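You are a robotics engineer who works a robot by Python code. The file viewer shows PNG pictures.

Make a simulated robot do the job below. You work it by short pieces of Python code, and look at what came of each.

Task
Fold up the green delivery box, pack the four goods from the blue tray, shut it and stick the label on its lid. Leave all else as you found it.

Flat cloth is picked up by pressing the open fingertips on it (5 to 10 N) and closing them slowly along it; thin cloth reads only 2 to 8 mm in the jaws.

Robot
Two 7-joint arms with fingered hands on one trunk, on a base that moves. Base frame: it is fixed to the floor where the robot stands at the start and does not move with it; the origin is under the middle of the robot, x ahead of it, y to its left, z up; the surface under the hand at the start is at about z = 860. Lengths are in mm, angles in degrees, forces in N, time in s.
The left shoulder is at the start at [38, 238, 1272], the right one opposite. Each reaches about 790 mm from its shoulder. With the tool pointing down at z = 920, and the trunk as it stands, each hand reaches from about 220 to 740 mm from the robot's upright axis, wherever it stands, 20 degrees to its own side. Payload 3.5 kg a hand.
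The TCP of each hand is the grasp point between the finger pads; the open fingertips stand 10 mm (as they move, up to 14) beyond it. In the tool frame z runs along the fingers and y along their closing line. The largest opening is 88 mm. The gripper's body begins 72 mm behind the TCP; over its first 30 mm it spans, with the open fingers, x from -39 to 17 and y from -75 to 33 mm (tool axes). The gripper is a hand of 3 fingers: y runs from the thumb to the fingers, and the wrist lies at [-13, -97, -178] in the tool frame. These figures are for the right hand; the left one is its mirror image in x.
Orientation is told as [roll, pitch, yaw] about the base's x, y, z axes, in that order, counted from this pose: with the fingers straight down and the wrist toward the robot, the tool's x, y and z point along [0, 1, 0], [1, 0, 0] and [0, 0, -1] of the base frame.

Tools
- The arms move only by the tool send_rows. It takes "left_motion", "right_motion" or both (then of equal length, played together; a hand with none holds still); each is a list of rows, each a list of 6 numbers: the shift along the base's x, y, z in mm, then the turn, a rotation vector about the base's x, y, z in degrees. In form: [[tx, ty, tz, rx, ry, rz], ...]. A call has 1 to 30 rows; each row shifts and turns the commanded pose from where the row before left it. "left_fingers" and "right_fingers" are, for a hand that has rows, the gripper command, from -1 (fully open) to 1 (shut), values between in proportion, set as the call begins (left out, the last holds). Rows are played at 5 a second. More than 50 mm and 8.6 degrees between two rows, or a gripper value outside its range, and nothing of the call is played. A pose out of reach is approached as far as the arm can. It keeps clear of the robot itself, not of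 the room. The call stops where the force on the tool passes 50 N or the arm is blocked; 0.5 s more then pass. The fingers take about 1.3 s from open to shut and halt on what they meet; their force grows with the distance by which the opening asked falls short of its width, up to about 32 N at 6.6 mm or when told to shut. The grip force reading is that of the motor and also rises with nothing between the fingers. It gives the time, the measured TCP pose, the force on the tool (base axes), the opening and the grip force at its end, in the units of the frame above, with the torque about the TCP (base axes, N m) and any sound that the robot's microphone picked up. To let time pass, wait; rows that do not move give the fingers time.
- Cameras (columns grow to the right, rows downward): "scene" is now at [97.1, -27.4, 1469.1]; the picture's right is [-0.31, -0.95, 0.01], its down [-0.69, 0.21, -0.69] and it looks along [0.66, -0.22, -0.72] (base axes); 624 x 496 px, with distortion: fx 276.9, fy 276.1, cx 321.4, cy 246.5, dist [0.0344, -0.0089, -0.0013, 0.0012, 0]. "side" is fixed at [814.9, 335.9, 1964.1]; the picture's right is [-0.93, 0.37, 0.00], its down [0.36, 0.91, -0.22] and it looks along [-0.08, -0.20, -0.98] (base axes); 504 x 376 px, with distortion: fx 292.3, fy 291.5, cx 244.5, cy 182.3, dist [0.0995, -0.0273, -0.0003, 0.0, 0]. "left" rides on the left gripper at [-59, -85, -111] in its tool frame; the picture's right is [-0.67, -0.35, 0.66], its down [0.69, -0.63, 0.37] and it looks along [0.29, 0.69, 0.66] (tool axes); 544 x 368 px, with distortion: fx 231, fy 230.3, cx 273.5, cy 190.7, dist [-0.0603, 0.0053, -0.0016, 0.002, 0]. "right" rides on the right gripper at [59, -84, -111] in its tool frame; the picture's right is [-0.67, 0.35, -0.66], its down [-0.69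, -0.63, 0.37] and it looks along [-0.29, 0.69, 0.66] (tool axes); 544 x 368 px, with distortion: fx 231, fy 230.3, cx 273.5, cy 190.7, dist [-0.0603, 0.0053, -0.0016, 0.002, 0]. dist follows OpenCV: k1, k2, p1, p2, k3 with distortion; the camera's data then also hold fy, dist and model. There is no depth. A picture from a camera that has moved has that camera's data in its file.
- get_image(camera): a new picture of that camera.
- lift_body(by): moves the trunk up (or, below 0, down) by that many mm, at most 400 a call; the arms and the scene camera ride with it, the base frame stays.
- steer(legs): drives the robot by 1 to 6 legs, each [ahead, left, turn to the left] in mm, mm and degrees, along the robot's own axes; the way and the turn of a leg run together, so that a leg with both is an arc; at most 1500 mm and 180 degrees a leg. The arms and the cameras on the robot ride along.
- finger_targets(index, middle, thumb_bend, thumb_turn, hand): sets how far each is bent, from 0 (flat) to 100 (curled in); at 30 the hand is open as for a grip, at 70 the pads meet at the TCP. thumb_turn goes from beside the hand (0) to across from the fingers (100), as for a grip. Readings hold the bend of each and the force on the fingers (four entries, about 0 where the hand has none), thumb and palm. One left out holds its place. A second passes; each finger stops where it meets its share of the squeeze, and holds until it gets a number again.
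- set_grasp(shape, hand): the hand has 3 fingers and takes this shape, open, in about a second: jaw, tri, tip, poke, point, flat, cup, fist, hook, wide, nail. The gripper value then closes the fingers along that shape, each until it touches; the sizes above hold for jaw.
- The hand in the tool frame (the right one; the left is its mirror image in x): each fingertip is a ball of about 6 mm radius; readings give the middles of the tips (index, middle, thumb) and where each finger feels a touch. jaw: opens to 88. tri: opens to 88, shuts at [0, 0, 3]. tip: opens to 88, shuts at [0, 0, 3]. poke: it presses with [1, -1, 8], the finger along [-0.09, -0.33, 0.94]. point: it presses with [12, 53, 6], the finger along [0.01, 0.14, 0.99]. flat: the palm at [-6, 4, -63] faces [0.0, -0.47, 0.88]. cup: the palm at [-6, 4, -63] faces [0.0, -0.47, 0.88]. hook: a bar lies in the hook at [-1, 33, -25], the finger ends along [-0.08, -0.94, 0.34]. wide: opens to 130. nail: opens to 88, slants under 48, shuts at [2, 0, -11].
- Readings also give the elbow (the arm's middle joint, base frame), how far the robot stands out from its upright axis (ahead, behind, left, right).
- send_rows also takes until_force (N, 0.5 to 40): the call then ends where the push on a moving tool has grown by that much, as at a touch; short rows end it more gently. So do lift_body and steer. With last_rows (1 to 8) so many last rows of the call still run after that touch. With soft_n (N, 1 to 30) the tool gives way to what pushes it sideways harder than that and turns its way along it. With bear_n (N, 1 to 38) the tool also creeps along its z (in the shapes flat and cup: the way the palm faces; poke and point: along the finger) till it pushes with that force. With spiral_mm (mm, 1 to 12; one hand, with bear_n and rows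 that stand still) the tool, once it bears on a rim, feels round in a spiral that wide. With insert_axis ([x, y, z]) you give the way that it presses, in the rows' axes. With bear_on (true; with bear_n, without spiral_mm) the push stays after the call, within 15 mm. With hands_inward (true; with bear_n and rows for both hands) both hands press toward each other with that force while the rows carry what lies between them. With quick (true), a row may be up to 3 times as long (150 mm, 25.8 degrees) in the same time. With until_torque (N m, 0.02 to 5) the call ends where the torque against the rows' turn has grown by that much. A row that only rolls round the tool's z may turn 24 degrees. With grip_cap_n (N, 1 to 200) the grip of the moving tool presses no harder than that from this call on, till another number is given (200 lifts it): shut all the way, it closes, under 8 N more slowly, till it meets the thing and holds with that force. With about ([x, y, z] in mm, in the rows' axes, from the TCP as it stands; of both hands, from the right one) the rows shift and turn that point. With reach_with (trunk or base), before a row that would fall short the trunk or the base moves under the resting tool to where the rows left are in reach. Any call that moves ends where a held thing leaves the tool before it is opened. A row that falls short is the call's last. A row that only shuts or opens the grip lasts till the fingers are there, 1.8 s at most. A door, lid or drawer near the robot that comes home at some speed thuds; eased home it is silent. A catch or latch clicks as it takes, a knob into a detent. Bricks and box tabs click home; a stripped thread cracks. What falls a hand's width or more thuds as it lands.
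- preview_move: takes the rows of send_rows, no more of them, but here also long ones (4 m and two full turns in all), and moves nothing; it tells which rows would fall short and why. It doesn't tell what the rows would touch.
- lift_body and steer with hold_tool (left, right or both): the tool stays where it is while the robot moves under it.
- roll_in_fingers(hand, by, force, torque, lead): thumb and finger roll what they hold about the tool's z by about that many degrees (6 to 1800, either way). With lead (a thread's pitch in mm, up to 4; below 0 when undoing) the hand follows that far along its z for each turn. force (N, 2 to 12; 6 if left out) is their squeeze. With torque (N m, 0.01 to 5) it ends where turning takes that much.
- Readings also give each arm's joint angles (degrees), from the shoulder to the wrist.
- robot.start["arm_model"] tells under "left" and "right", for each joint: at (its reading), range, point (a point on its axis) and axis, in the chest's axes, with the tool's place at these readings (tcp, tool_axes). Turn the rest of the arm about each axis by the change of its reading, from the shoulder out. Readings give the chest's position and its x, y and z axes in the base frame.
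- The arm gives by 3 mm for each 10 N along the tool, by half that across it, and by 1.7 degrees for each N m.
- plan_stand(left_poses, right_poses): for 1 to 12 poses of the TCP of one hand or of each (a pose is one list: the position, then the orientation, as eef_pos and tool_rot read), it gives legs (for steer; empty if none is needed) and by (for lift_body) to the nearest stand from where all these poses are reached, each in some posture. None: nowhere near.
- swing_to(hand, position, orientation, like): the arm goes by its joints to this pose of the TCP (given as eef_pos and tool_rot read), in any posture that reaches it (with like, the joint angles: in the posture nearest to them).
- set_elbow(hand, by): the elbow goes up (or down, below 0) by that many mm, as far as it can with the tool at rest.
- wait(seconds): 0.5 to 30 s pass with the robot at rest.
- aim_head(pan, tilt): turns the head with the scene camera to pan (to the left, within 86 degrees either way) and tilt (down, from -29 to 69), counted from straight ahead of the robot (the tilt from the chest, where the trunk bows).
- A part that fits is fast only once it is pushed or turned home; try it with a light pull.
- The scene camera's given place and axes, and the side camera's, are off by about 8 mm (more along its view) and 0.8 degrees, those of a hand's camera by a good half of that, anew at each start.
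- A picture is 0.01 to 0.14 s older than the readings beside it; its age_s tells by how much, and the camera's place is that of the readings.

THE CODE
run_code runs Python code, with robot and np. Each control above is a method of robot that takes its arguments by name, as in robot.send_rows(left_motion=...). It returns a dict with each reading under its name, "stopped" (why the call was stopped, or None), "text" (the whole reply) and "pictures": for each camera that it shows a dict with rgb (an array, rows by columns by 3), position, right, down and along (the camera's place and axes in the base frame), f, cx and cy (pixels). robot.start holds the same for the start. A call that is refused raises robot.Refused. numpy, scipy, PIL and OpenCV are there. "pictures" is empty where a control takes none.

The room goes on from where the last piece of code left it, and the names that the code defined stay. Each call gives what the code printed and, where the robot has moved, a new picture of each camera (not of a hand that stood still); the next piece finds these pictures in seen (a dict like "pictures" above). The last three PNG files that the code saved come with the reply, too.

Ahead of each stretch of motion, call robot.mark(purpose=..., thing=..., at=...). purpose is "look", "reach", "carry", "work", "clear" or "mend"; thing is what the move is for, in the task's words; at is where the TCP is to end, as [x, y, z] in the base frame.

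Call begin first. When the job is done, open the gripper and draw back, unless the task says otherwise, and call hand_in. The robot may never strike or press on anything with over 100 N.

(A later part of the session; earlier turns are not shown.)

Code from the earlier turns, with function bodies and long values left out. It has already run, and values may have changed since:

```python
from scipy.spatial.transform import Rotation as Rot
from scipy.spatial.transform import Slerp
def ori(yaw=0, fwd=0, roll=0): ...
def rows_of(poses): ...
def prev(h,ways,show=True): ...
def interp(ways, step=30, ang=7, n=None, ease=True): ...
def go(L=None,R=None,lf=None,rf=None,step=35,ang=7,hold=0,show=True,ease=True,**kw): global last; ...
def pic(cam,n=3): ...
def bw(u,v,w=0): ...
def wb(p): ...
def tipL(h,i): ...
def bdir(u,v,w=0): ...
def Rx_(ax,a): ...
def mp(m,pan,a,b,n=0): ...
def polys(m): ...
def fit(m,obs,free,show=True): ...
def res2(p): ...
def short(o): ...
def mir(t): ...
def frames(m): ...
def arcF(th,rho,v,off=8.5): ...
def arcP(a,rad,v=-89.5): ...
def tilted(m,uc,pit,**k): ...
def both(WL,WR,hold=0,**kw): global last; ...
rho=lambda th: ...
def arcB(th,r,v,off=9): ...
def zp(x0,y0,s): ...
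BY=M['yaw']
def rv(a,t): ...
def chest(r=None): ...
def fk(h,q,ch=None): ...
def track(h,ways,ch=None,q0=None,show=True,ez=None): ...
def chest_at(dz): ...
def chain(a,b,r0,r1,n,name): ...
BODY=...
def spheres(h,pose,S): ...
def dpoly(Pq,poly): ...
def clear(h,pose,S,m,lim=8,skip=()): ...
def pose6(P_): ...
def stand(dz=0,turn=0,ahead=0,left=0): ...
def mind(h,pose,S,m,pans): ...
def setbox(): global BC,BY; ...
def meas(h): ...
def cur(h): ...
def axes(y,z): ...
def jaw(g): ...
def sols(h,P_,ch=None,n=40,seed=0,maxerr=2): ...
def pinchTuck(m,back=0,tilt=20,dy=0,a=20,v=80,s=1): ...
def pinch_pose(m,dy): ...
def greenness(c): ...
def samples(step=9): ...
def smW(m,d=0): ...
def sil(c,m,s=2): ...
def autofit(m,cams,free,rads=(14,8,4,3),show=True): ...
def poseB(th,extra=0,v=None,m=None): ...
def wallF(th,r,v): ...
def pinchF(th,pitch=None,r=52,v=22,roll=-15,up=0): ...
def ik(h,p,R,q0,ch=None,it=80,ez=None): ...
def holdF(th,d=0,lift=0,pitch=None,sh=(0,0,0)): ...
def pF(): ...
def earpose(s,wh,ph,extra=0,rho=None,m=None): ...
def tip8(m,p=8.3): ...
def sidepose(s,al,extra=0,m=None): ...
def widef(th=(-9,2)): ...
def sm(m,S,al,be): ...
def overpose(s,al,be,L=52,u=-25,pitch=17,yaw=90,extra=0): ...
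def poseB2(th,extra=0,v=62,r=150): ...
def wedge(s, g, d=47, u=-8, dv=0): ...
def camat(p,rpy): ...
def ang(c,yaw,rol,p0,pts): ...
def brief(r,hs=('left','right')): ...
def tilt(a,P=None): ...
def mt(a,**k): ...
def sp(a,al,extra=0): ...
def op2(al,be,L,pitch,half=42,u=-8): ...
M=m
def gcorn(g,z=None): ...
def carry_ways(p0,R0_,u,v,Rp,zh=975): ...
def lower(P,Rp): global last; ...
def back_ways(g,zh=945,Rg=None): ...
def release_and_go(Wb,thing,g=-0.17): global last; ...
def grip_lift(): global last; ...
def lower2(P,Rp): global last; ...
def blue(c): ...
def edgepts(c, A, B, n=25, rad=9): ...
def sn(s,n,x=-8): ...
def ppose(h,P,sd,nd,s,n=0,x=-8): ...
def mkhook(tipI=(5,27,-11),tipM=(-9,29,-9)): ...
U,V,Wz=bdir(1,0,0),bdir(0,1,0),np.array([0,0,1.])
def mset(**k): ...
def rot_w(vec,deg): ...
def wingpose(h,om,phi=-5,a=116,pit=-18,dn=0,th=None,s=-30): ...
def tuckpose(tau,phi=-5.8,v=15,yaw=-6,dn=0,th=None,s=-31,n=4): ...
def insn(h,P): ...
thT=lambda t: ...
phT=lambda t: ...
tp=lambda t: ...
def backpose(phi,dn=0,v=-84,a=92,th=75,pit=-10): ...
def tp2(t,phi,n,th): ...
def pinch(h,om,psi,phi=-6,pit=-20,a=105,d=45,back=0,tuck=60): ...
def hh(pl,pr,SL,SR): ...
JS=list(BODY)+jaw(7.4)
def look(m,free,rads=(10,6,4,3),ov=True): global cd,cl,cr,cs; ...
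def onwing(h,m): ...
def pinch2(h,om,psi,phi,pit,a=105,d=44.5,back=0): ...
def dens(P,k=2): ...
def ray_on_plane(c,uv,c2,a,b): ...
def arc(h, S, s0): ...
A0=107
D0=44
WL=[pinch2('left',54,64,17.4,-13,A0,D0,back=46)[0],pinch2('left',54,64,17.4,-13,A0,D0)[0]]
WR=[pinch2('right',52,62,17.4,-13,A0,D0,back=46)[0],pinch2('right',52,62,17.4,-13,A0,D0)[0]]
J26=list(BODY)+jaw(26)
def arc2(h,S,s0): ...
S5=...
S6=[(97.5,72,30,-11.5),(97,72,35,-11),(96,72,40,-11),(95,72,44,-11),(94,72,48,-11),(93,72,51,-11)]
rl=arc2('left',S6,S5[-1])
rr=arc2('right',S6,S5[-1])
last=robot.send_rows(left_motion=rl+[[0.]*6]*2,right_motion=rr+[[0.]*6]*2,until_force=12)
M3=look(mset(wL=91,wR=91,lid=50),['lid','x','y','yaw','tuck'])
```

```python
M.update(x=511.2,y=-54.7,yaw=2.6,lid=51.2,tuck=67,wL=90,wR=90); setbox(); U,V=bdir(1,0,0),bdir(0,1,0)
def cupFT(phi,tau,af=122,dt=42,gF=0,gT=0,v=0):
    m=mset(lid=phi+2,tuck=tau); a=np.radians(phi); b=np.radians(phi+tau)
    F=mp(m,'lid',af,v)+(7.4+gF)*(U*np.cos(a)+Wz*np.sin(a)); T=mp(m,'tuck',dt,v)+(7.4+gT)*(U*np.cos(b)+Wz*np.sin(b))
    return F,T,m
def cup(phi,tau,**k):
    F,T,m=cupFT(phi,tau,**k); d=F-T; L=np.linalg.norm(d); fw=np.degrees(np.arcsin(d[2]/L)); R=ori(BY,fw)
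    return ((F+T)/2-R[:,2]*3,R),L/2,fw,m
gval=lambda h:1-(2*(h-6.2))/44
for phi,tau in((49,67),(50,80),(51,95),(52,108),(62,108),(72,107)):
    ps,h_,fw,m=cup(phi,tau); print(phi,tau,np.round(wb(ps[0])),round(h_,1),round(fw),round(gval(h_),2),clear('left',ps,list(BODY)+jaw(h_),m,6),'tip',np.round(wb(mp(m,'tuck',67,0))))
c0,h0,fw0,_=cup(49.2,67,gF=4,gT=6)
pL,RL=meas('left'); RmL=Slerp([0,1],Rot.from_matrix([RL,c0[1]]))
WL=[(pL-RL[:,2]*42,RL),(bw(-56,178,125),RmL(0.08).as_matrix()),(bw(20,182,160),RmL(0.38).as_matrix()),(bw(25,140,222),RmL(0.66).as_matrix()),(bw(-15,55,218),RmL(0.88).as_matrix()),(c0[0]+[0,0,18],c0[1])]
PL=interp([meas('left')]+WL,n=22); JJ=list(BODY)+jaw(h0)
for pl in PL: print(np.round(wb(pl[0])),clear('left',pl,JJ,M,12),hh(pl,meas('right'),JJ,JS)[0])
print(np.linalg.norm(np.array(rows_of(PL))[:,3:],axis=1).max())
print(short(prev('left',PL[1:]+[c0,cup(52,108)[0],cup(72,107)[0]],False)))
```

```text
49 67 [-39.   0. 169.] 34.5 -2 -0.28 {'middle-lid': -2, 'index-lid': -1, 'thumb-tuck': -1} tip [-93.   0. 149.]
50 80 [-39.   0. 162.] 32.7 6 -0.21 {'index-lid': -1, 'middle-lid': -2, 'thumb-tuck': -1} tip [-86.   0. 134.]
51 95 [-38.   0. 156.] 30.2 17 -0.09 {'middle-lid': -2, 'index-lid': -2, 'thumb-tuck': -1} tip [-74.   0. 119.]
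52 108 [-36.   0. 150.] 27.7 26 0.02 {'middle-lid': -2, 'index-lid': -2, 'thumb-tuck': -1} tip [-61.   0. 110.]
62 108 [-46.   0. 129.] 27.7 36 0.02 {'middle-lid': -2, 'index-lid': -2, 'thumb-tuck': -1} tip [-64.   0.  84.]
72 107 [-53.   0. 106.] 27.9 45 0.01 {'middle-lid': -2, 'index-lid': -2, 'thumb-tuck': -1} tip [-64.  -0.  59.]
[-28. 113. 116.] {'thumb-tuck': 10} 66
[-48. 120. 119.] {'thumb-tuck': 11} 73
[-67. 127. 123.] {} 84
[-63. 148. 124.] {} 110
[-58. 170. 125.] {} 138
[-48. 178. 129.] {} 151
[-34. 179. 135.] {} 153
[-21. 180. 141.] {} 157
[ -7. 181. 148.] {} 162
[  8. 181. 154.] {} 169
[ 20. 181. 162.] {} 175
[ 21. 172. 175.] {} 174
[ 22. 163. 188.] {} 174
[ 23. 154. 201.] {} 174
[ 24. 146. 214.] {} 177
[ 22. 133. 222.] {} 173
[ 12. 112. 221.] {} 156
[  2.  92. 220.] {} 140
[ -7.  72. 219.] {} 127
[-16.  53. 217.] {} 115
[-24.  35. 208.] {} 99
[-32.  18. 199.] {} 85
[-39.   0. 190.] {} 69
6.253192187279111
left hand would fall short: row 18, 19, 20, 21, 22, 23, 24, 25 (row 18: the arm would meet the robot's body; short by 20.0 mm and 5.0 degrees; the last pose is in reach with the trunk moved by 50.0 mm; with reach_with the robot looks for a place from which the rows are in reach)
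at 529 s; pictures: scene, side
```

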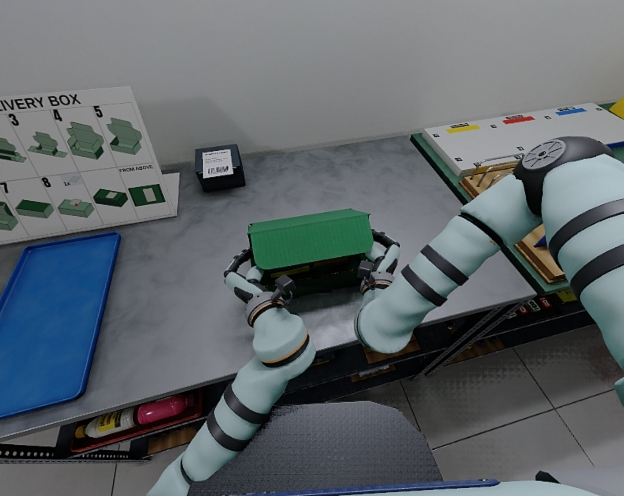

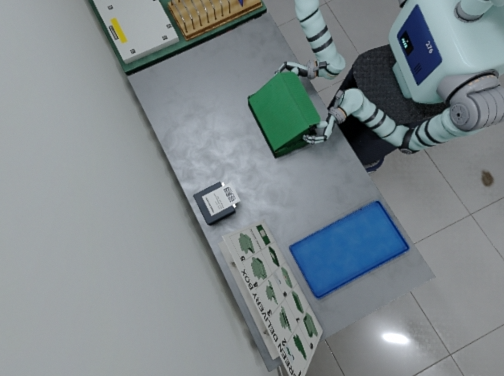

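```python
track('left',PL[::3]+[c0,cup(52,108)[0],cup(72,107)[0]])
print('high elbow'); sols('left',c0,n=14)
for v in (0,35,60):
    cc0=cup(49.2,67,gF=4,gT=6,v=v)[0]
    for nm,mids in (('a',[(20,182,160,.38),(25,140,222,.66)]),('b',[(50,225,150,.45),(55,175,215,.8)]),('c',[(10,215,130,.6),(15,190,200,.95)])):
        W=[WL[0],WL[1]]+[(bw(a,b,c),RmL(t).as_matrix()) for a,b,c,t in mids]+[(cc0[0]+[0,0,22],cc0[1])]
        P=interp([meas('left')]+W,n=22)
        o=track('left',P,show=False)
        print(v,nm,np.round(o[-1][3][3]),short(prev('left',P[1:]+[cc0],False))[:150])
```

```text
[478  57 975] q [ -1  -4 -40 118 -51 -86 170] err 0 0.0 elb [ 86 196 900] wr [282  11 999]
[442  90 983] q [ -8   3 -42 130 -49 -86 164] err 0 0.0 elb [ 52 233 901] wr [ 245   50 1012]
[469 123 994] q [ -3   9 -32 137 -27 -86 142] err 0 0.0 elb [ 82 267 900] wr [ 272  106 1043]
[ 511  127 1014] q [  9  11 -20 138   1 -97 121] err 0 0.0 elb [153 270 905] wr [ 323  134 1092]
[ 526  109 1048] q [  23    5  -11  136   23 -119  105] err 0 0.0 elb [223 227 923] wr [ 357  132 1158]
[ 527   79 1081] q [  37   -7   -4  130   37 -145   96] err 0 0.0 elb [272 150 961] wr [ 384  108 1222]
[ 501   17 1078] q [  43  -19   -7  122   37 -159   93] err 0 0.0 elb [262  83 987] wr [ 385   41 1243]
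[ 479  -39 1059] q [  43  -21  -15  113   40 -162   96] err 7 2.7 elb [256  73 990] wr [ 383  -23 1229]
[ 472  -56 1032] q [  42  -21  -18  109   42 -162   98] err 4 1.5 elb [251  74 986] wr [ 385  -46 1210]
[ 476  -56 1010] q [  41    5  -50  118   25 -140  110] err 0 0.0 elb [294 186 967] wr [ 311  -51 1128]
[458 -57 965] q [  42   13  -72  114    3 -133  124] err 0 0.0 elb [297 226 966] wr [ 263  -53 1023]
high elbow
  q [  93   33  -75  111 -160  118 -115] elb [ 420  237 1231] wr [ 386  -48 1216]
  q [  72   22  -53  110  104 -153  152] elb [ 404  221 1116] wr [ 386  -48 1216]
  q [  74   24  -55  110  162  148 -150] elb [ 408  225 1129] wr [ 386  -48 1216]
0 a [257.  71. 992.] left hand would fall short: row 19, 20, 21, 22 (row 19: the arm would meet the robot's body; short by 23.0 mm and 5.0 degrees; another posture of the 
0 b [257.  71. 992.] every row is in reach
0 c [ 408.  217. 1129.] every row is in reach
35 a [247.  77. 981.] left hand would fall short: row 18, 19, 20, 21, 22 (row 18: the arm would meet the robot's body; short by 3.0 mm and 1.0 degrees; another posture of t
35 b [247.  77. 981.] every row is in reach
35 c [ 407.  252. 1129.] every row is in reach
60 a [241.  80. 976.] left hand would fall short: row 18, 19, 20, 21, 22 (row 18: the arm would meet the robot's body; short by 4.0 mm and 1.0 degrees; another posture of t
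60 b [241.  80. 976.] every row is in reach
60 c [ 403.  277. 1127.] every row is in reach
at 529 s; pictures: scene, side
```

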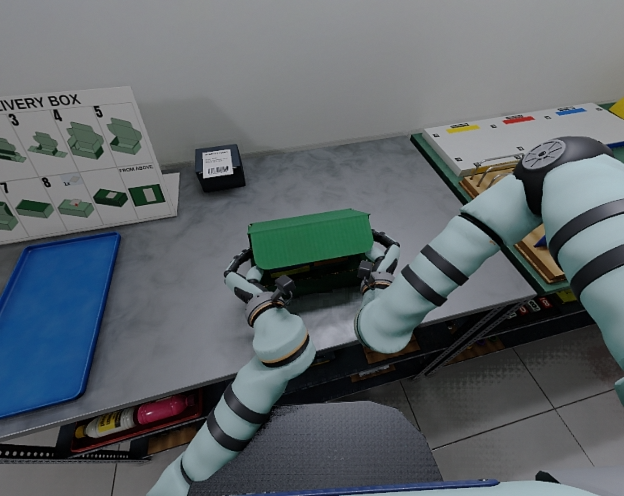

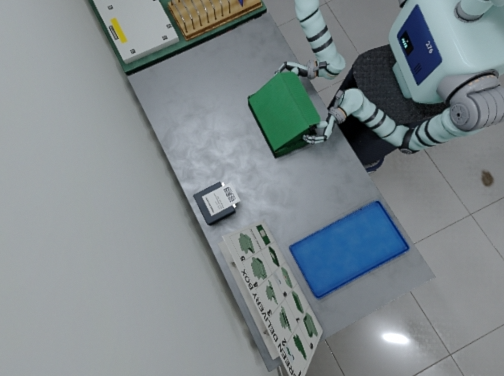

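```python
W=[WL[0],WL[1],(bw(12,215,130),RmL(.6).as_matrix()),(bw(15,185,200),RmL(.95).as_matrix()),(bw(-20,60,212),c0[1]),(c0[0]+[0,0,18],c0[1])]
PL=interp([meas('left')]+W,n=21)
track('left',PL[::2]+[c0,cup(52,108)[0],cup(72,107)[0]])
for pl in PL:
    c_=clear('left',pl,JJ,M,14)
    if c_: print(np.round(wb(pl[0])),c_)
print(np.linalg.norm(np.array(rows_of(PL))[:,3:],axis=1).max())
print(short(prev('left',PL[1:]+[c0],False)))
```

```text
[478  57 975] q [ -1  -4 -40 118 -51 -86 170] err 0 0.0 elb [ 86 196 900] wr [282  11 999]
[441  85 983] q [ -8   2 -43 128 -50 -86 166] err 0 0.0 elb [ 52 227 901] wr [ 244   43 1010]
[454 125 985] q [ -7  10 -35 137 -33 -84 149] err 0 0.0 elb [ 62 273 903] wr [ 257  102 1028]
[472 136 986] q [ -2  15 -27 140 -12 -89 131] err 0 0.0 elb [ 96 297 905] wr [ 281  135 1054]
[491 147 988] q [  5  19 -18 141  11 -98 117] err 0 0.0 elb [140 317 913] wr [ 313  164 1083]
[512 160 989] q [  13   23  -11  137   34 -109  105] err 0 0.0 elb [189 330 928] wr [ 354  186 1114]
[ 515  148 1019] q [  26   18   -6  134   57 -137  102] err 0 0.0 elb [252 293 944] wr [ 384  175 1171]
[ 517  135 1050] q [  41   31  -13  127   96 -162  127] err 0 0.0 elb [ 324  327 1013] wr [ 414  153 1224]
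[ 507   86 1064] q [  56   38  -29  123  110 -162  141] err 0 0.0 elb [ 369  329 1079] wr [ 416   99 1244]
[ 493   25 1070] q [  67   34  -42  119  114 -160  150] err 0 0.0 elb [ 398  290 1120] wr [ 406   35 1253]
[ 479  -30 1059] q [  73   27  -49  113  113 -159  155] err 0 0.0 elb [ 407  242 1129] wr [ 393  -21 1243]
[ 472  -56 1032] q [  69   20  -50  110  106 -160  155] err 0 0.0 elb [ 398  215 1101] wr [ 386  -48 1216]
[ 476  -56 1010] q [  64   20  -67  119   69 -159  157] err 0 0.0 elb [ 384  221 1069] wr [ 311  -51 1128]
[458 -57 965] q [  60   17  -86  114   45 -162  166] err 0 0.0 elb [ 364  215 1037] wr [ 263  -53 1023]
[-28. 113. 116.] {'thumb-tuck': 10}
[-55. 122. 121.] {'thumb-tuck': 12}
8.583646414434462
every row is in reach
at 529 s; pictures: scene, side
```

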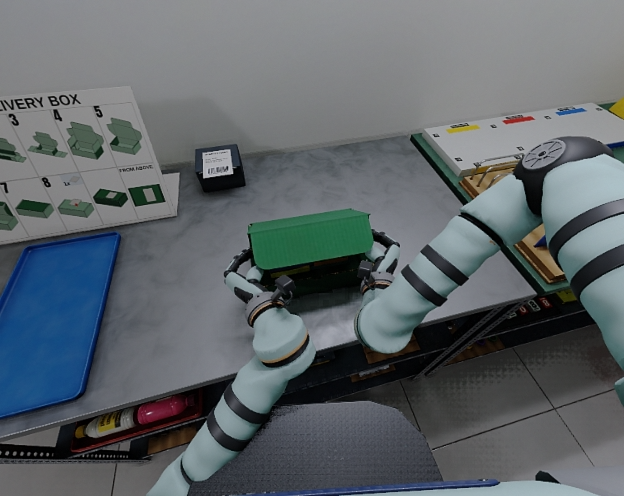

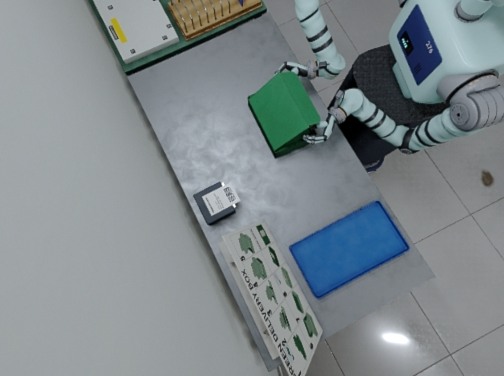

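```python
def cup(phi,tau,yw=-14,**k):
    F,T,m=cupFT(phi,tau,**k); F=F+V*np.tan(np.radians(yw))*((F-T)@U)
    d=F-T; L=np.linalg.norm(d); fw=np.degrees(np.arcsin(d[2]/L)); R=ori(BY+yw,fw)
    return ((F+T)/2-R[:,2]*3,R),L/2,fw,m
c0,h0,fw0,_=cup(49.2,67,gF=4,gT=6); RmL=Slerp([0,1],Rot.from_matrix([RL,c0[1]]))
W=[WL[0],WL[1],(bw(12,212,132),RmL(.6).as_matrix()),(bw(15,180,200),RmL(.95).as_matrix()),(bw(-20,60,212),c0[1]),(c0[0]+[0,0,18],c0[1])]
PL=interp([meas('left')]+W,n=22); JJ=list(BODY)+jaw(h0)
o=track('left',PL+[c0,cup(52,108)[0],cup(72,107)[0]],show=False)
for x in o[::3]+o[-3:]: print(np.round(x[0]),np.round(x[3][3]))
print([clear('left',pl,JJ,M,10) for pl in PL[2:] if clear('left',pl,JJ,M,10)],np.linalg.norm(np.array(rows_of(PL))[:,3:],axis=1).max(),min(hh(pl,meas('right'),JJ,JS)[0] for pl in PL+[c0]))
pR,RR=meas('right'); RET=[(pR-RR[:,2]*42,RR),(bw(-52,-190,124),pinch('right',0,60,0,-11)[0][1])]
a=PL[::2]+[c0,c0,c0,cup(52,108)[0],cup(72,107)[0]]; b=[meas('right')]*(len(a)-4)+RET+[RET[-1]]*2
print(short(robot.preview_move(left_motion=rows_of(a),right_motion=rows_of(b))))
```

```text
[ -1.  -4. -40. 118. -51. -86. 170.] [ 86. 196. 900.]
[ -8.   7. -38. 134. -42. -84. 158.] [ 53. 257. 902.]
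[ -2.  18. -28. 140. -14. -86. 133.] [ 95. 313. 909.]
[  7.  30. -18. 140.  20. -94. 114.] [159. 366. 936.]
[  23.   39.  -14.  135.   55. -109.  102.] [241. 393. 985.]
[  44.   44.  -19.  127.   88. -130.  102.] [ 327.  382. 1056.]
[  61.   39.  -35.  122.   99. -140.  117.] [ 382.  325. 1104.]
[  70.   28.  -47.  114.   99. -142.  127.] [ 404.  251. 1120.]
[  60.   25.  -64.  124.   47. -129.  124.] [ 377.  255. 1060.]
[  68.   22.  -49.  111.   92. -140.  126.] [ 398.  226. 1100.]
[  60.   25.  -64.  124.   47. -129.  124.] [ 377.  255. 1060.]
[  57.   25.  -84.  121.   16. -127.  135.] [ 362.  262. 1036.]
[] 8.653907117469938 53
every row is in reach
at 529 s; pictures: scene, side
```

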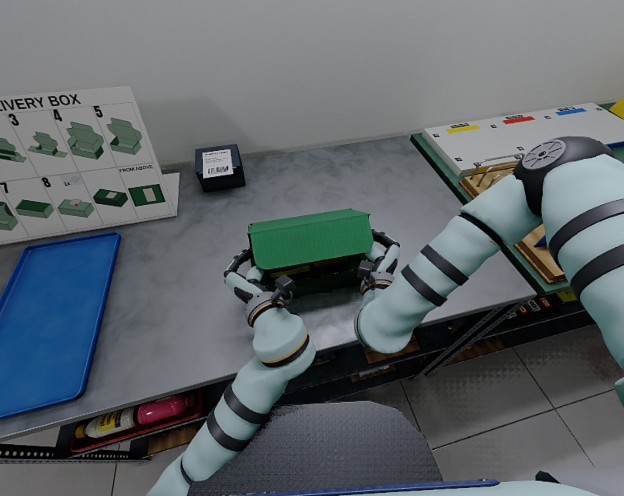

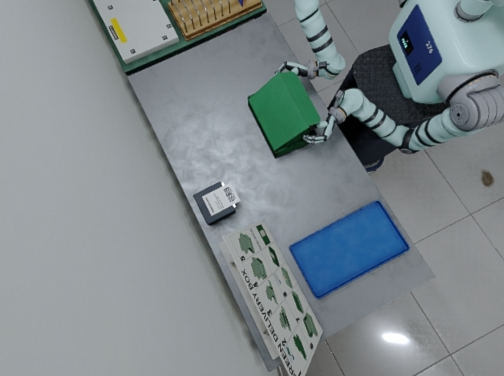

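```python
PL=interp([meas('left')]+W,n=24)
robot.mark(purpose='reach',thing='tuck flap of the box lid',at=c0[0].tolist())
R1=rows_of([cur('left'),meas('left'),meas('left'),meas('left')]+PL[1:5])
last=robot.send_rows(left_motion=R1,left_fingers=0.35); brief(last)
cs=pic('scene',1); cd=pic('side',2); cr=pic('right',1); Mt=autofit(M,[cs,cd,cr],['lid'],(10,5,3))
if not last['stopped'] and Mt['lid']>44:
    last=robot.send_rows(left_motion=rows_of(PL[4:]),left_fingers=gval(h0)); brief(last)
M3=look(M,['lid','x','y','yaw','tuck'])
```

```text
t 530.6 stopped: None
left pos [450.2, 121.4, 983.4] rot [-72.0, -2.3, 67.3] F [-0.1, -0.5, 0.2] T [0.01, -0.04, -0.01] w 28.1 gf 0.1 jaw
   bend [57.0, 57.0, 57.0, 100.0] ff [0.0, 0.0, 0.0, 0.0, 0.1, 0.0] tips [[-4.6, 20.1, 2.9], [8.4, 20.1, 3.5], [0.8, -21.0, 2.4]] 
   tipsW [[461.8, 138.2, 987.7], [458.8, 140.0, 975.1], [444.0, 101.3, 981.1]] elbow [65.9, 284.4, 905.1] q [-6.3, 12.2, -37.7, 136.9, -34.5, -87.8, 155.1]
right pos [487.6, -165.9, 973.8] rot [79.8, 3.1, -70.1] F [-0.5, -1.9, 3.2] T [-0.05, -0.07, -0.13] w 1.9 gf 16.0 jaw
   bend [71.0, 71.0, 69.0, 100.0] ff [10.4, 6.0, 0.0, 0.0, 14.0, 0.0] tips [[3.9, 4.0, 2.2], [-9.4, 3.6, 3.1], [-0.9, -7.1, 1.8]] 
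   tipsW [[491.7, -168.9, 977.0], [489.9, -168.3, 963.8], [486.7, -158.6, 973.0]] elbow [353.7, -331.0, 1198.3] q [90.9, 32.7, -123.6, 124.1, 122.8, 149.1, -11.9]
  > right_touch: [[4.9, 0.8, 3.2], [-11.1, 1.4, 6.4], [-1.1, -3.5, 1.0]]
{'lid': 51.1} n 507 med 0.62
t 535.1 stopped: None
left pos [473.2, -66.8, 1047.4] rot [0.4, 3.8, -11.3] F [-0.1, -0.1, -0.2] T [-0.01, -0.03, 0.01] w 65.8 gf 0.1 jaw
   bend [41.0, 41.0, 39.0, 99.0] ff [0.1, 0.0, 0.0, 0.0, 0.1, 0.1] tips [[-4.8, 37.8, 3.4], [9.7, 37.7, 4.7], [-0.4, -39.0, 3.0]] 
   tipsW [[509.0, -78.8, 1041.5], [511.7, -64.6, 1040.3], [434.8, -59.5, 1047.0]] elbow [408.3, 233.6, 1128.5] q [73.7, 24.9, -51.9, 111.8, 96.7, -138.8, 129.7]
right pos [488.0, -165.5, 973.3] rot [79.7, 3.1, -70.0] F [-0.2, -0.2, 2.3] T [-0.1, -0.05, -0.15] w 0.7 gf 16.1 jaw
   bend [71.0, 71.0, 69.0, 100.0] ff [8.4, 7.5, 0.0, 0.0, 15.6, 0.0] tips [[6.3, 3.1, 2.2], [-10.6, 4.0, 2.6], [-0.9, -8.5, 2.2]] 
   tipsW [[492.3, -167.6, 978.9], [489.8, -168.5, 962.2], [487.0, -156.8, 972.5]] elbow [354.0, -331.1, 1200.4] q [90.8, 32.4, -123.8, 124.0, 122.6, 149.4, -12.0]
  > right_touch: [[5.3, -0.6, 2.7], [-12.6, 1.2, 6.5], [0.1, -4.3, 1.5]]
{'lid': 51.8, 'x': 512.4, 'y': -47.2, 'yaw': 3.5, 'tuck': 66.3} n 706 med 0.6
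at 535 s; pictures: scene, left, side, a.png, b.png
```

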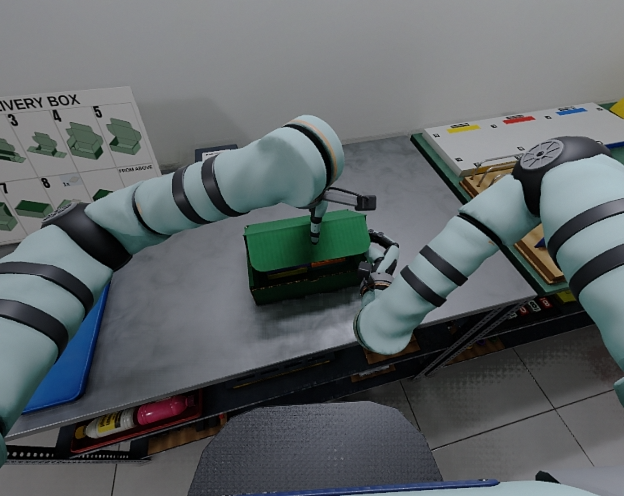

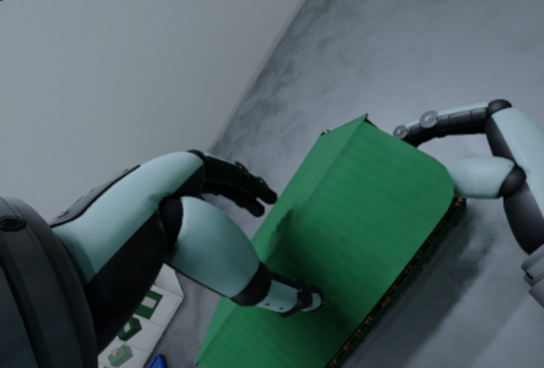

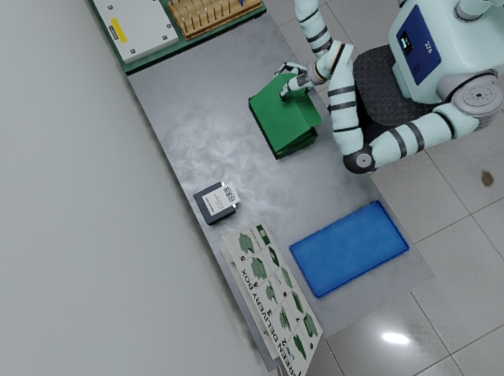

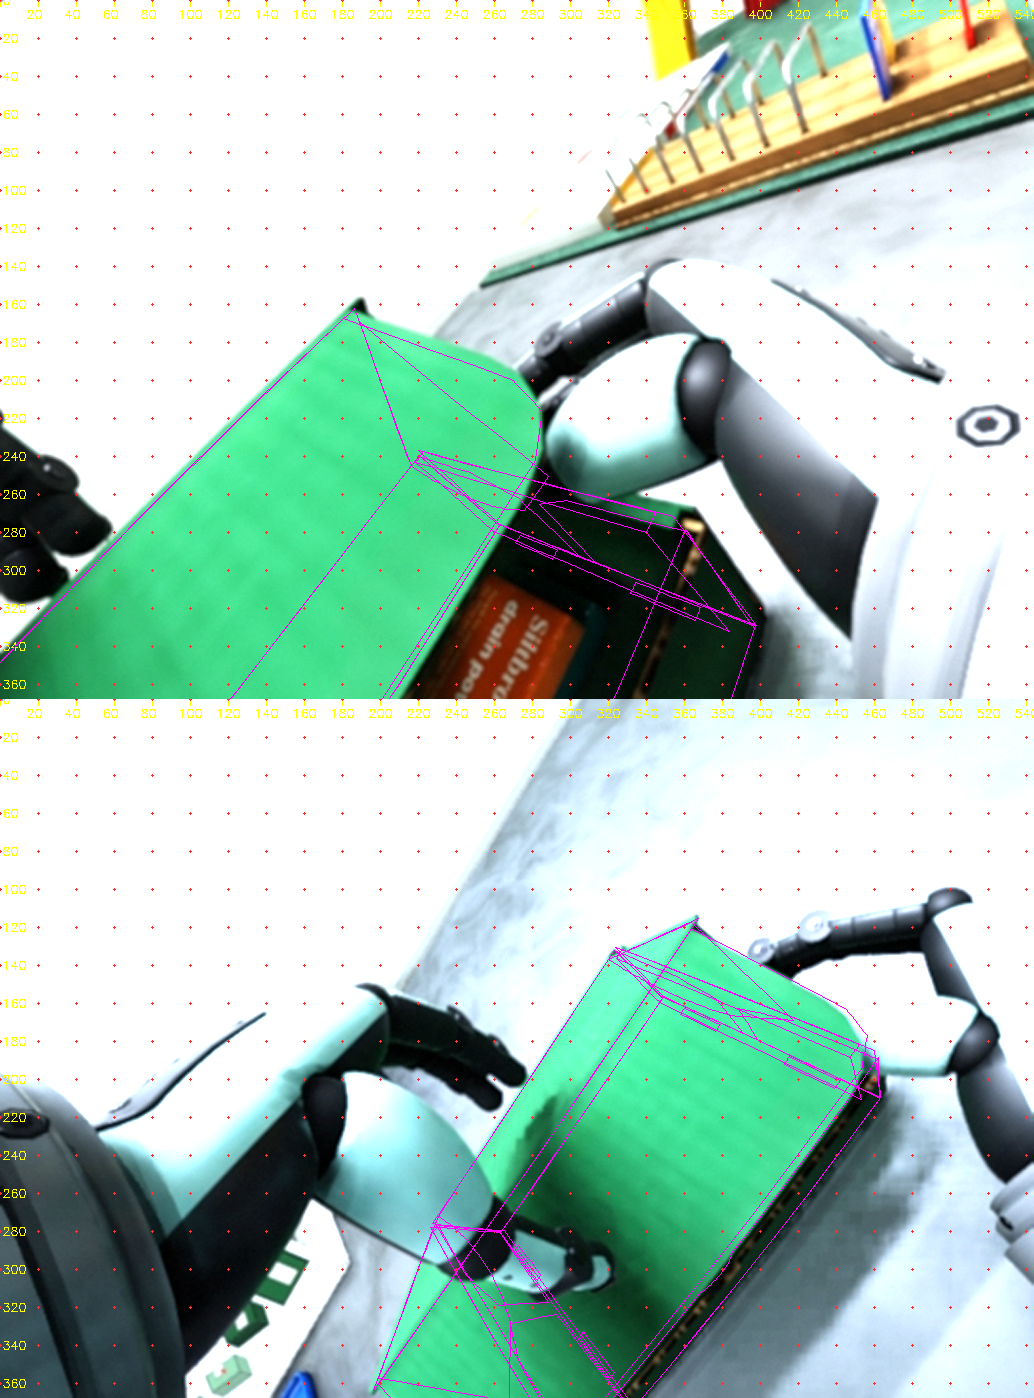

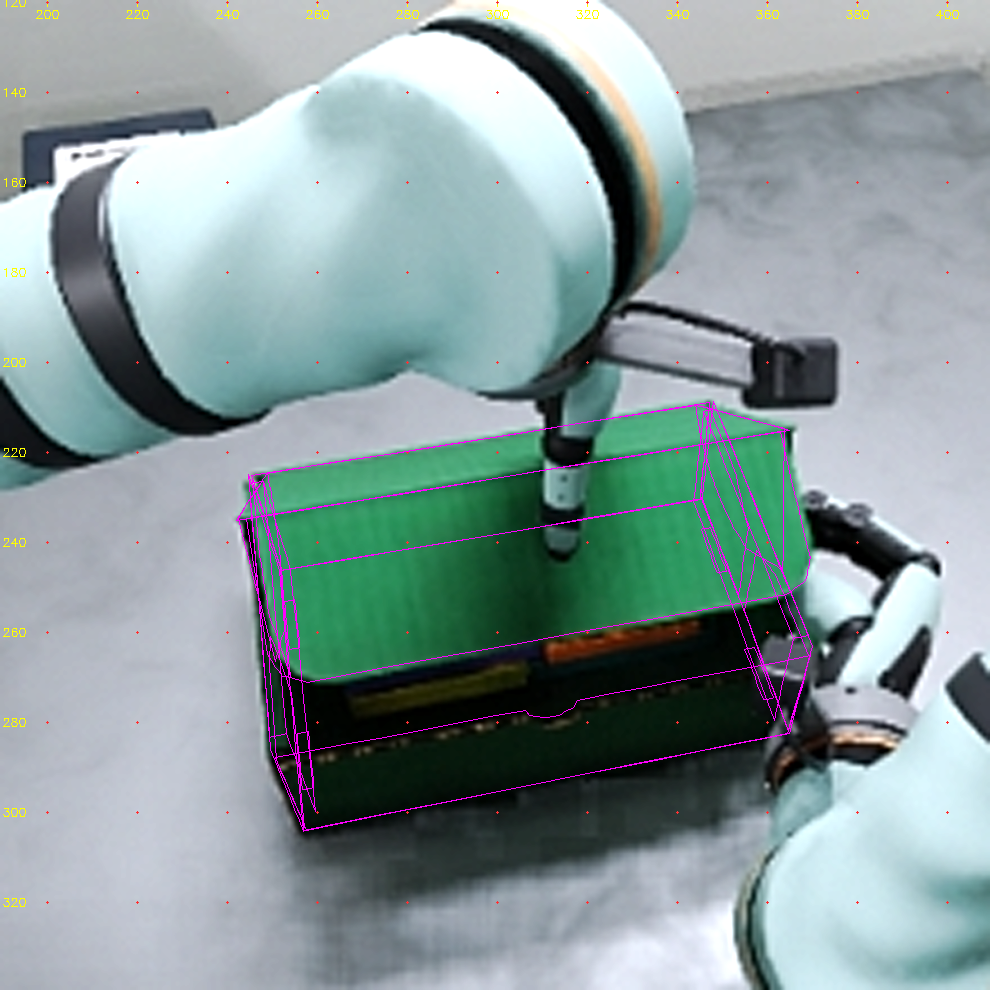

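```python
M.update(x=512,y=-48.5,yaw=3.3,lid=51.8,tuck=66.5); setbox(); U,V=bdir(1,0,0),bdir(0,1,0)
c1,h1,fw1,_=cup(49.8,66.5,af=118,dt=44,gF=0,gT=0.5); print(h1,fw1,np.round(c1[0]))
go(L=[c1],step=8,hold=1)
print(last['right_ft_force'])
pR,RR=meas('right'); RET=[(pR-RR[:,2]*42,RR),(bw(-52,-195,124),pinch('right',0,60,0,-11)[0][1])]
```

```text
38.228144213223466 -3.1515184769545996 [ 473.  -60. 1025.]
t 536.4 stopped: None
left pos [472.7, -59.2, 1024.6] rot [-0.1, 3.3, -10.9] F [-0.4, 0.1, 1.5] T [-0.02, -0.05, -0.01] w 65.9 gf 0.0 jaw
   bend [41.0, 41.0, 39.0, 99.0] ff [1.1, 0.0, 0.0, 0.0, 0.0, 0.0] tips [[-4.8, 37.8, 3.4], [9.7, 37.7, 4.7], [-0.4, -39.0, 3.0]] 
   tipsW [[508.7, -71.0, 1019.0], [511.2, -56.7, 1017.7], [434.2, -52.2, 1023.9]] elbow [404.7, 237.6, 1111.5] q [69.8, 25.4, -52.6, 113.6, 91.5, -136.7, 128.2]
  > left_touch: [[-5.7, 34.5, 7.0], -, -]
  > right_touch: [[7.0, -1.5, 3.2], [-13.4, 0.4, 6.3], [0.2, -4.0, 1.4]]
[0.3, 0.3, 0.8]
at 536 s; pictures: scene, left, side
```

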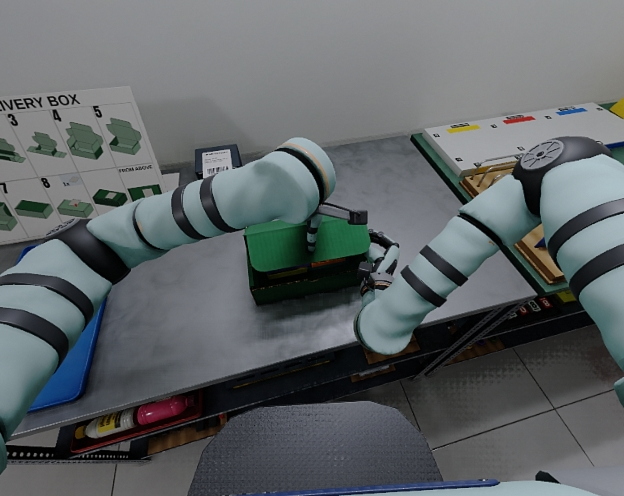

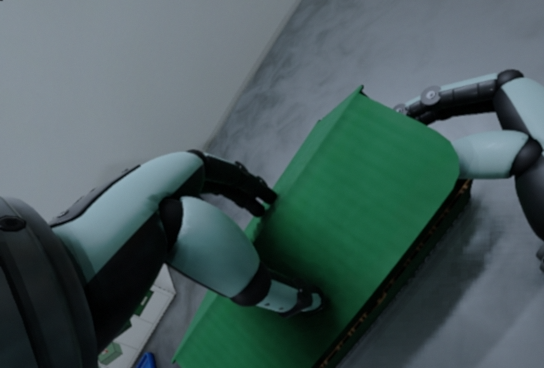

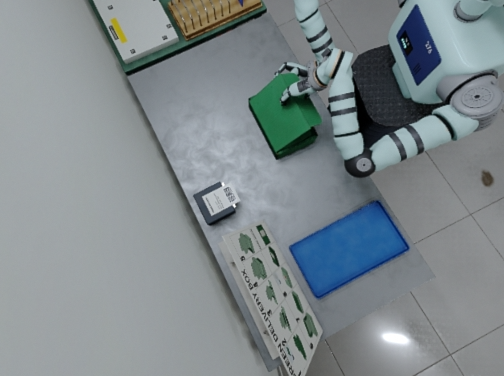

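```python
robot.mark(purpose='clear',thing='right wing of the box lid',at=RET[-1][0].tolist())
PR=[cur('right'),meas('right'),meas('right'),meas('right')]+interp([meas('right')]+RET,n=7)[1:]
last=robot.send_rows(right_motion=rows_of(PR),right_fingers=0.35); brief(last)
M3=look(M,['lid','x','y','yaw','tuck'])
```

```text
t 540.1 stopped: None
left pos [471.6, -59.9, 1025.4] rot [-0.1, 3.3, -10.8] F [0.5, 0.6, 0.4] T [-0.01, -0.04, 0.06] w 67.0 gf 0.0 jaw
   bend [41.0, 41.0, 39.0, 99.0] ff [1.7, 0.0, 0.0, 0.0, 0.0, 0.0] tips [[-5.4, 38.9, 4.3], [9.7, 37.7, 4.7], [-0.4, -39.0, 3.0]] 
   tipsW [[508.5, -72.4, 1018.9], [510.1, -57.4, 1018.5], [433.1, -53.0, 1024.7]] elbow [404.7, 237.6, 1111.5] q [69.9, 25.4, -52.5, 113.6, 91.5, -136.8, 128.3]
right pos [469.9, -248.6, 983.2] rot [80.5, 5.7, -56.9] F [-0.9, 0.6, -0.7] T [-0.04, 0.01, -0.01] w 29.2 gf 0.1 jaw
   bend [57.0, 57.0, 57.0, 100.0] ff [0.1, 0.0, 0.0, 0.1, 0.0, 0.2] tips [[5.2, 19.4, 2.4], [-10.1, 20.3, 2.8], [0.2, -21.0, 3.3]] 
   tipsW [[483.4, -263.4, 986.0], [481.3, -264.1, 970.8], [461.2, -229.3, 984.9]] elbow [273.5, -459.5, 1219.5] q [85.3, 61.4, -128.8, 132.9, 116.2, 110.8, 6.7]
  > left_touch: [[-5.2, 35.0, 7.0], -, -]
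{'lid': 51.5, 'x': 513.3, 'y': -47.6, 'yaw': 3.3, 'tuck': 66.4} n 696 med 0.65
at 540 s; pictures: scene, right, side, a.png, b.png
```

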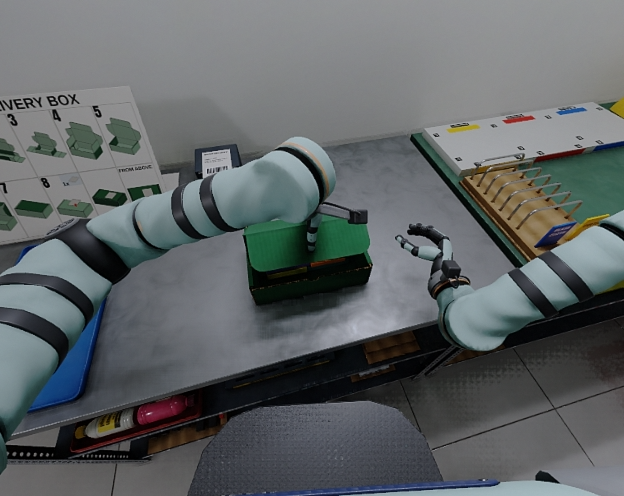

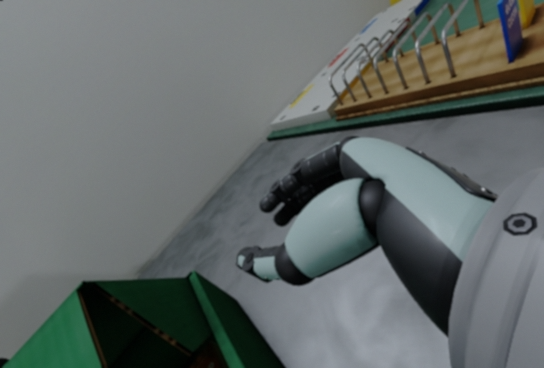

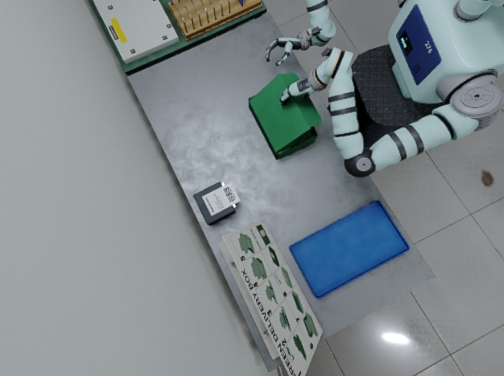

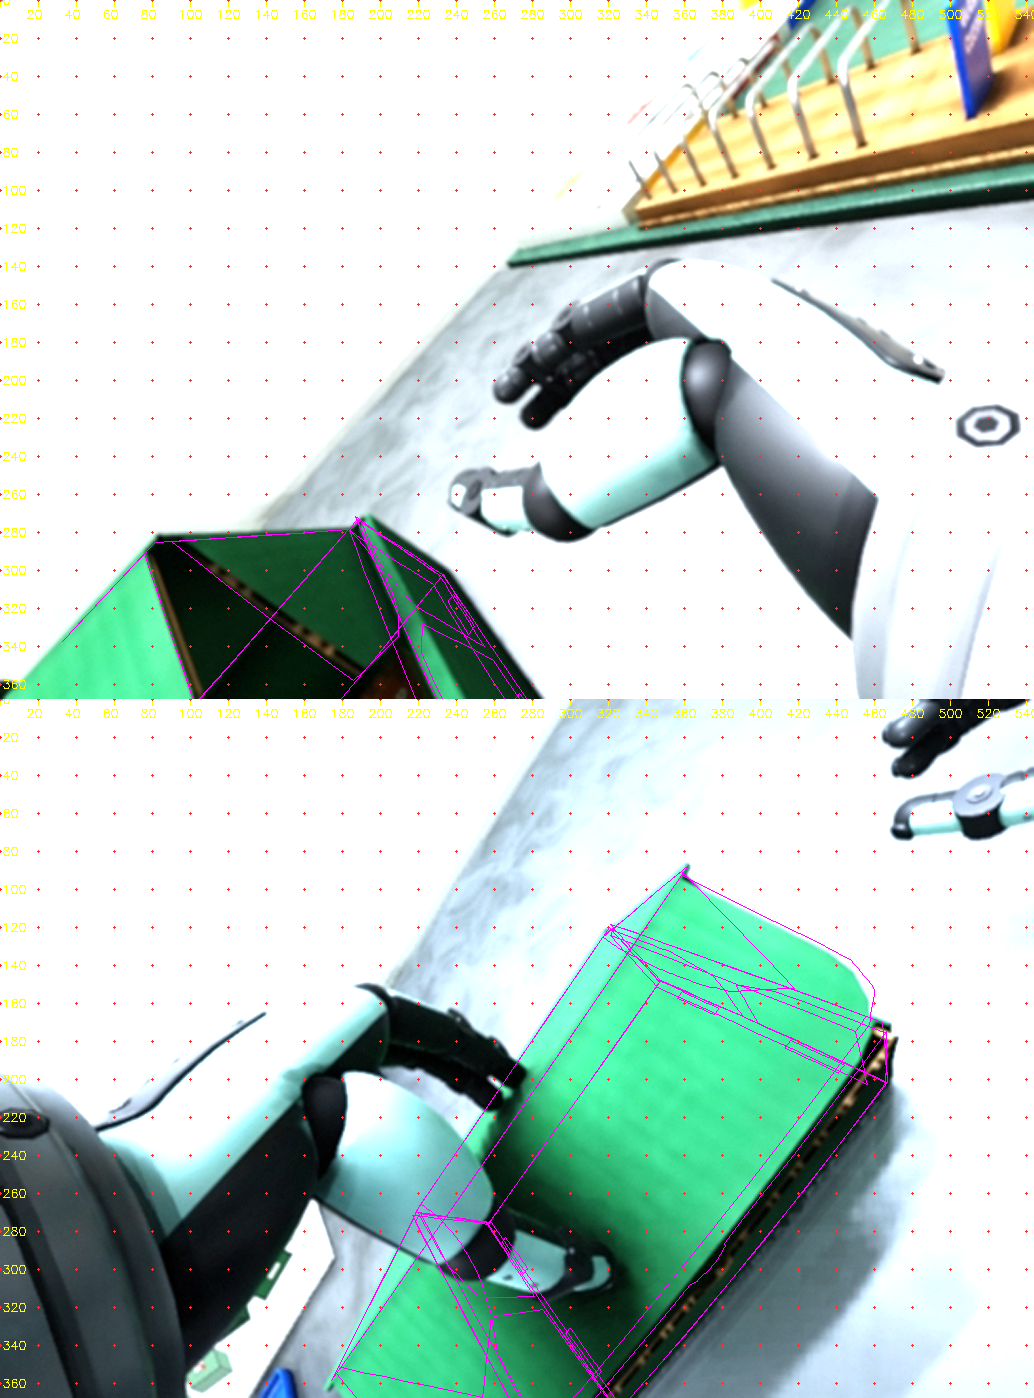

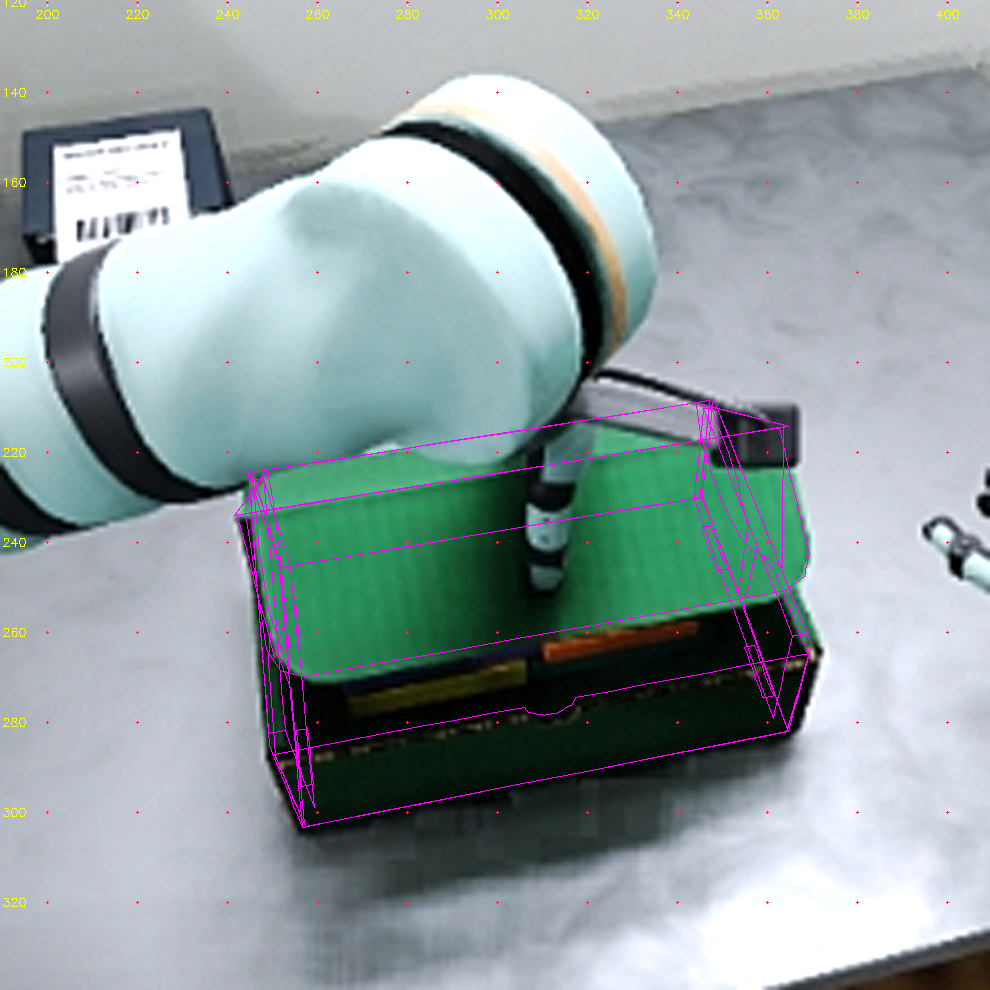

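```python
M.update(x=512.5,y=-48,yaw=3.3); setbox(); U,V=bdir(1,0,0),bdir(0,1,0)
robot.mark(purpose='work',thing='tuck flap of the box lid',at=cup(72,107)[0][0].tolist())
prevp=cur('left')
for phi,tau,af,dt in ((50.5,82,119,43),(52,97,120,42),(54,112,121,41)):
    ps,h_,fw,m=cup(phi,tau,af=af,dt=dt,gF=-0.5,gT=-0.5)
    last=robot.send_rows(left_motion=rows_of(interp([prevp,ps],n=3,ease=False)),left_fingers=gval(h_)); prevp=ps
    print(round(h_,1),np.round(ps[0]),last['left_eef_pos'],last['left_finger forces'],last['left_ft_force'],last['left_fingertips'],last['stopped'])
    if last['stopped']: break
M3=look(mset(lid=56,tuck=110),['lid','x','y','yaw','tuck']); print('tip',np.round(wb(mp(M3,'tuck',67,0)),1))
```

```text
34.6 [ 474.  -58. 1018.] [474.3, -59.1, 1019.4] [1.9, 0.7, 0.0, 0.1, 1.9, 0.0] [0.5, 0.4, 1.7] [[-4.7, 35.0, 4.0], [8.2, 32.3, 2.8], [0.4, -32.8, 2.7]] None
30.9 [ 475.  -57. 1012.] [476.1, -58.0, 1012.6] [1.7, 1.1, 0.0, 0.0, 2.3, 0.0] [-1.0, -0.2, 2.1] [[-4.8, 30.7, 4.2], [9.4, 27.1, 2.9], [-0.1, -28.7, 3.9]] None
26.9 [ 477.  -55. 1005.] [476.6, -57.5, 1005.7] [2.0, 1.1, 0.0, 0.1, 3.0, 0.0] [-0.7, 0.7, 3.0] [[-5.2, 27.1, 3.7], [8.7, 24.6, 3.0], [0.3, -25.0, 1.3]] None
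{'lid': 54.4, 'x': 510.3, 'y': -49.2, 'yaw': 3.1, 'tuck': 103.9} n 660 med 0.76
tip [-67.7  -0.9 110.5]
at 544 s; pictures: scene, left, side, a.png, b.png
```

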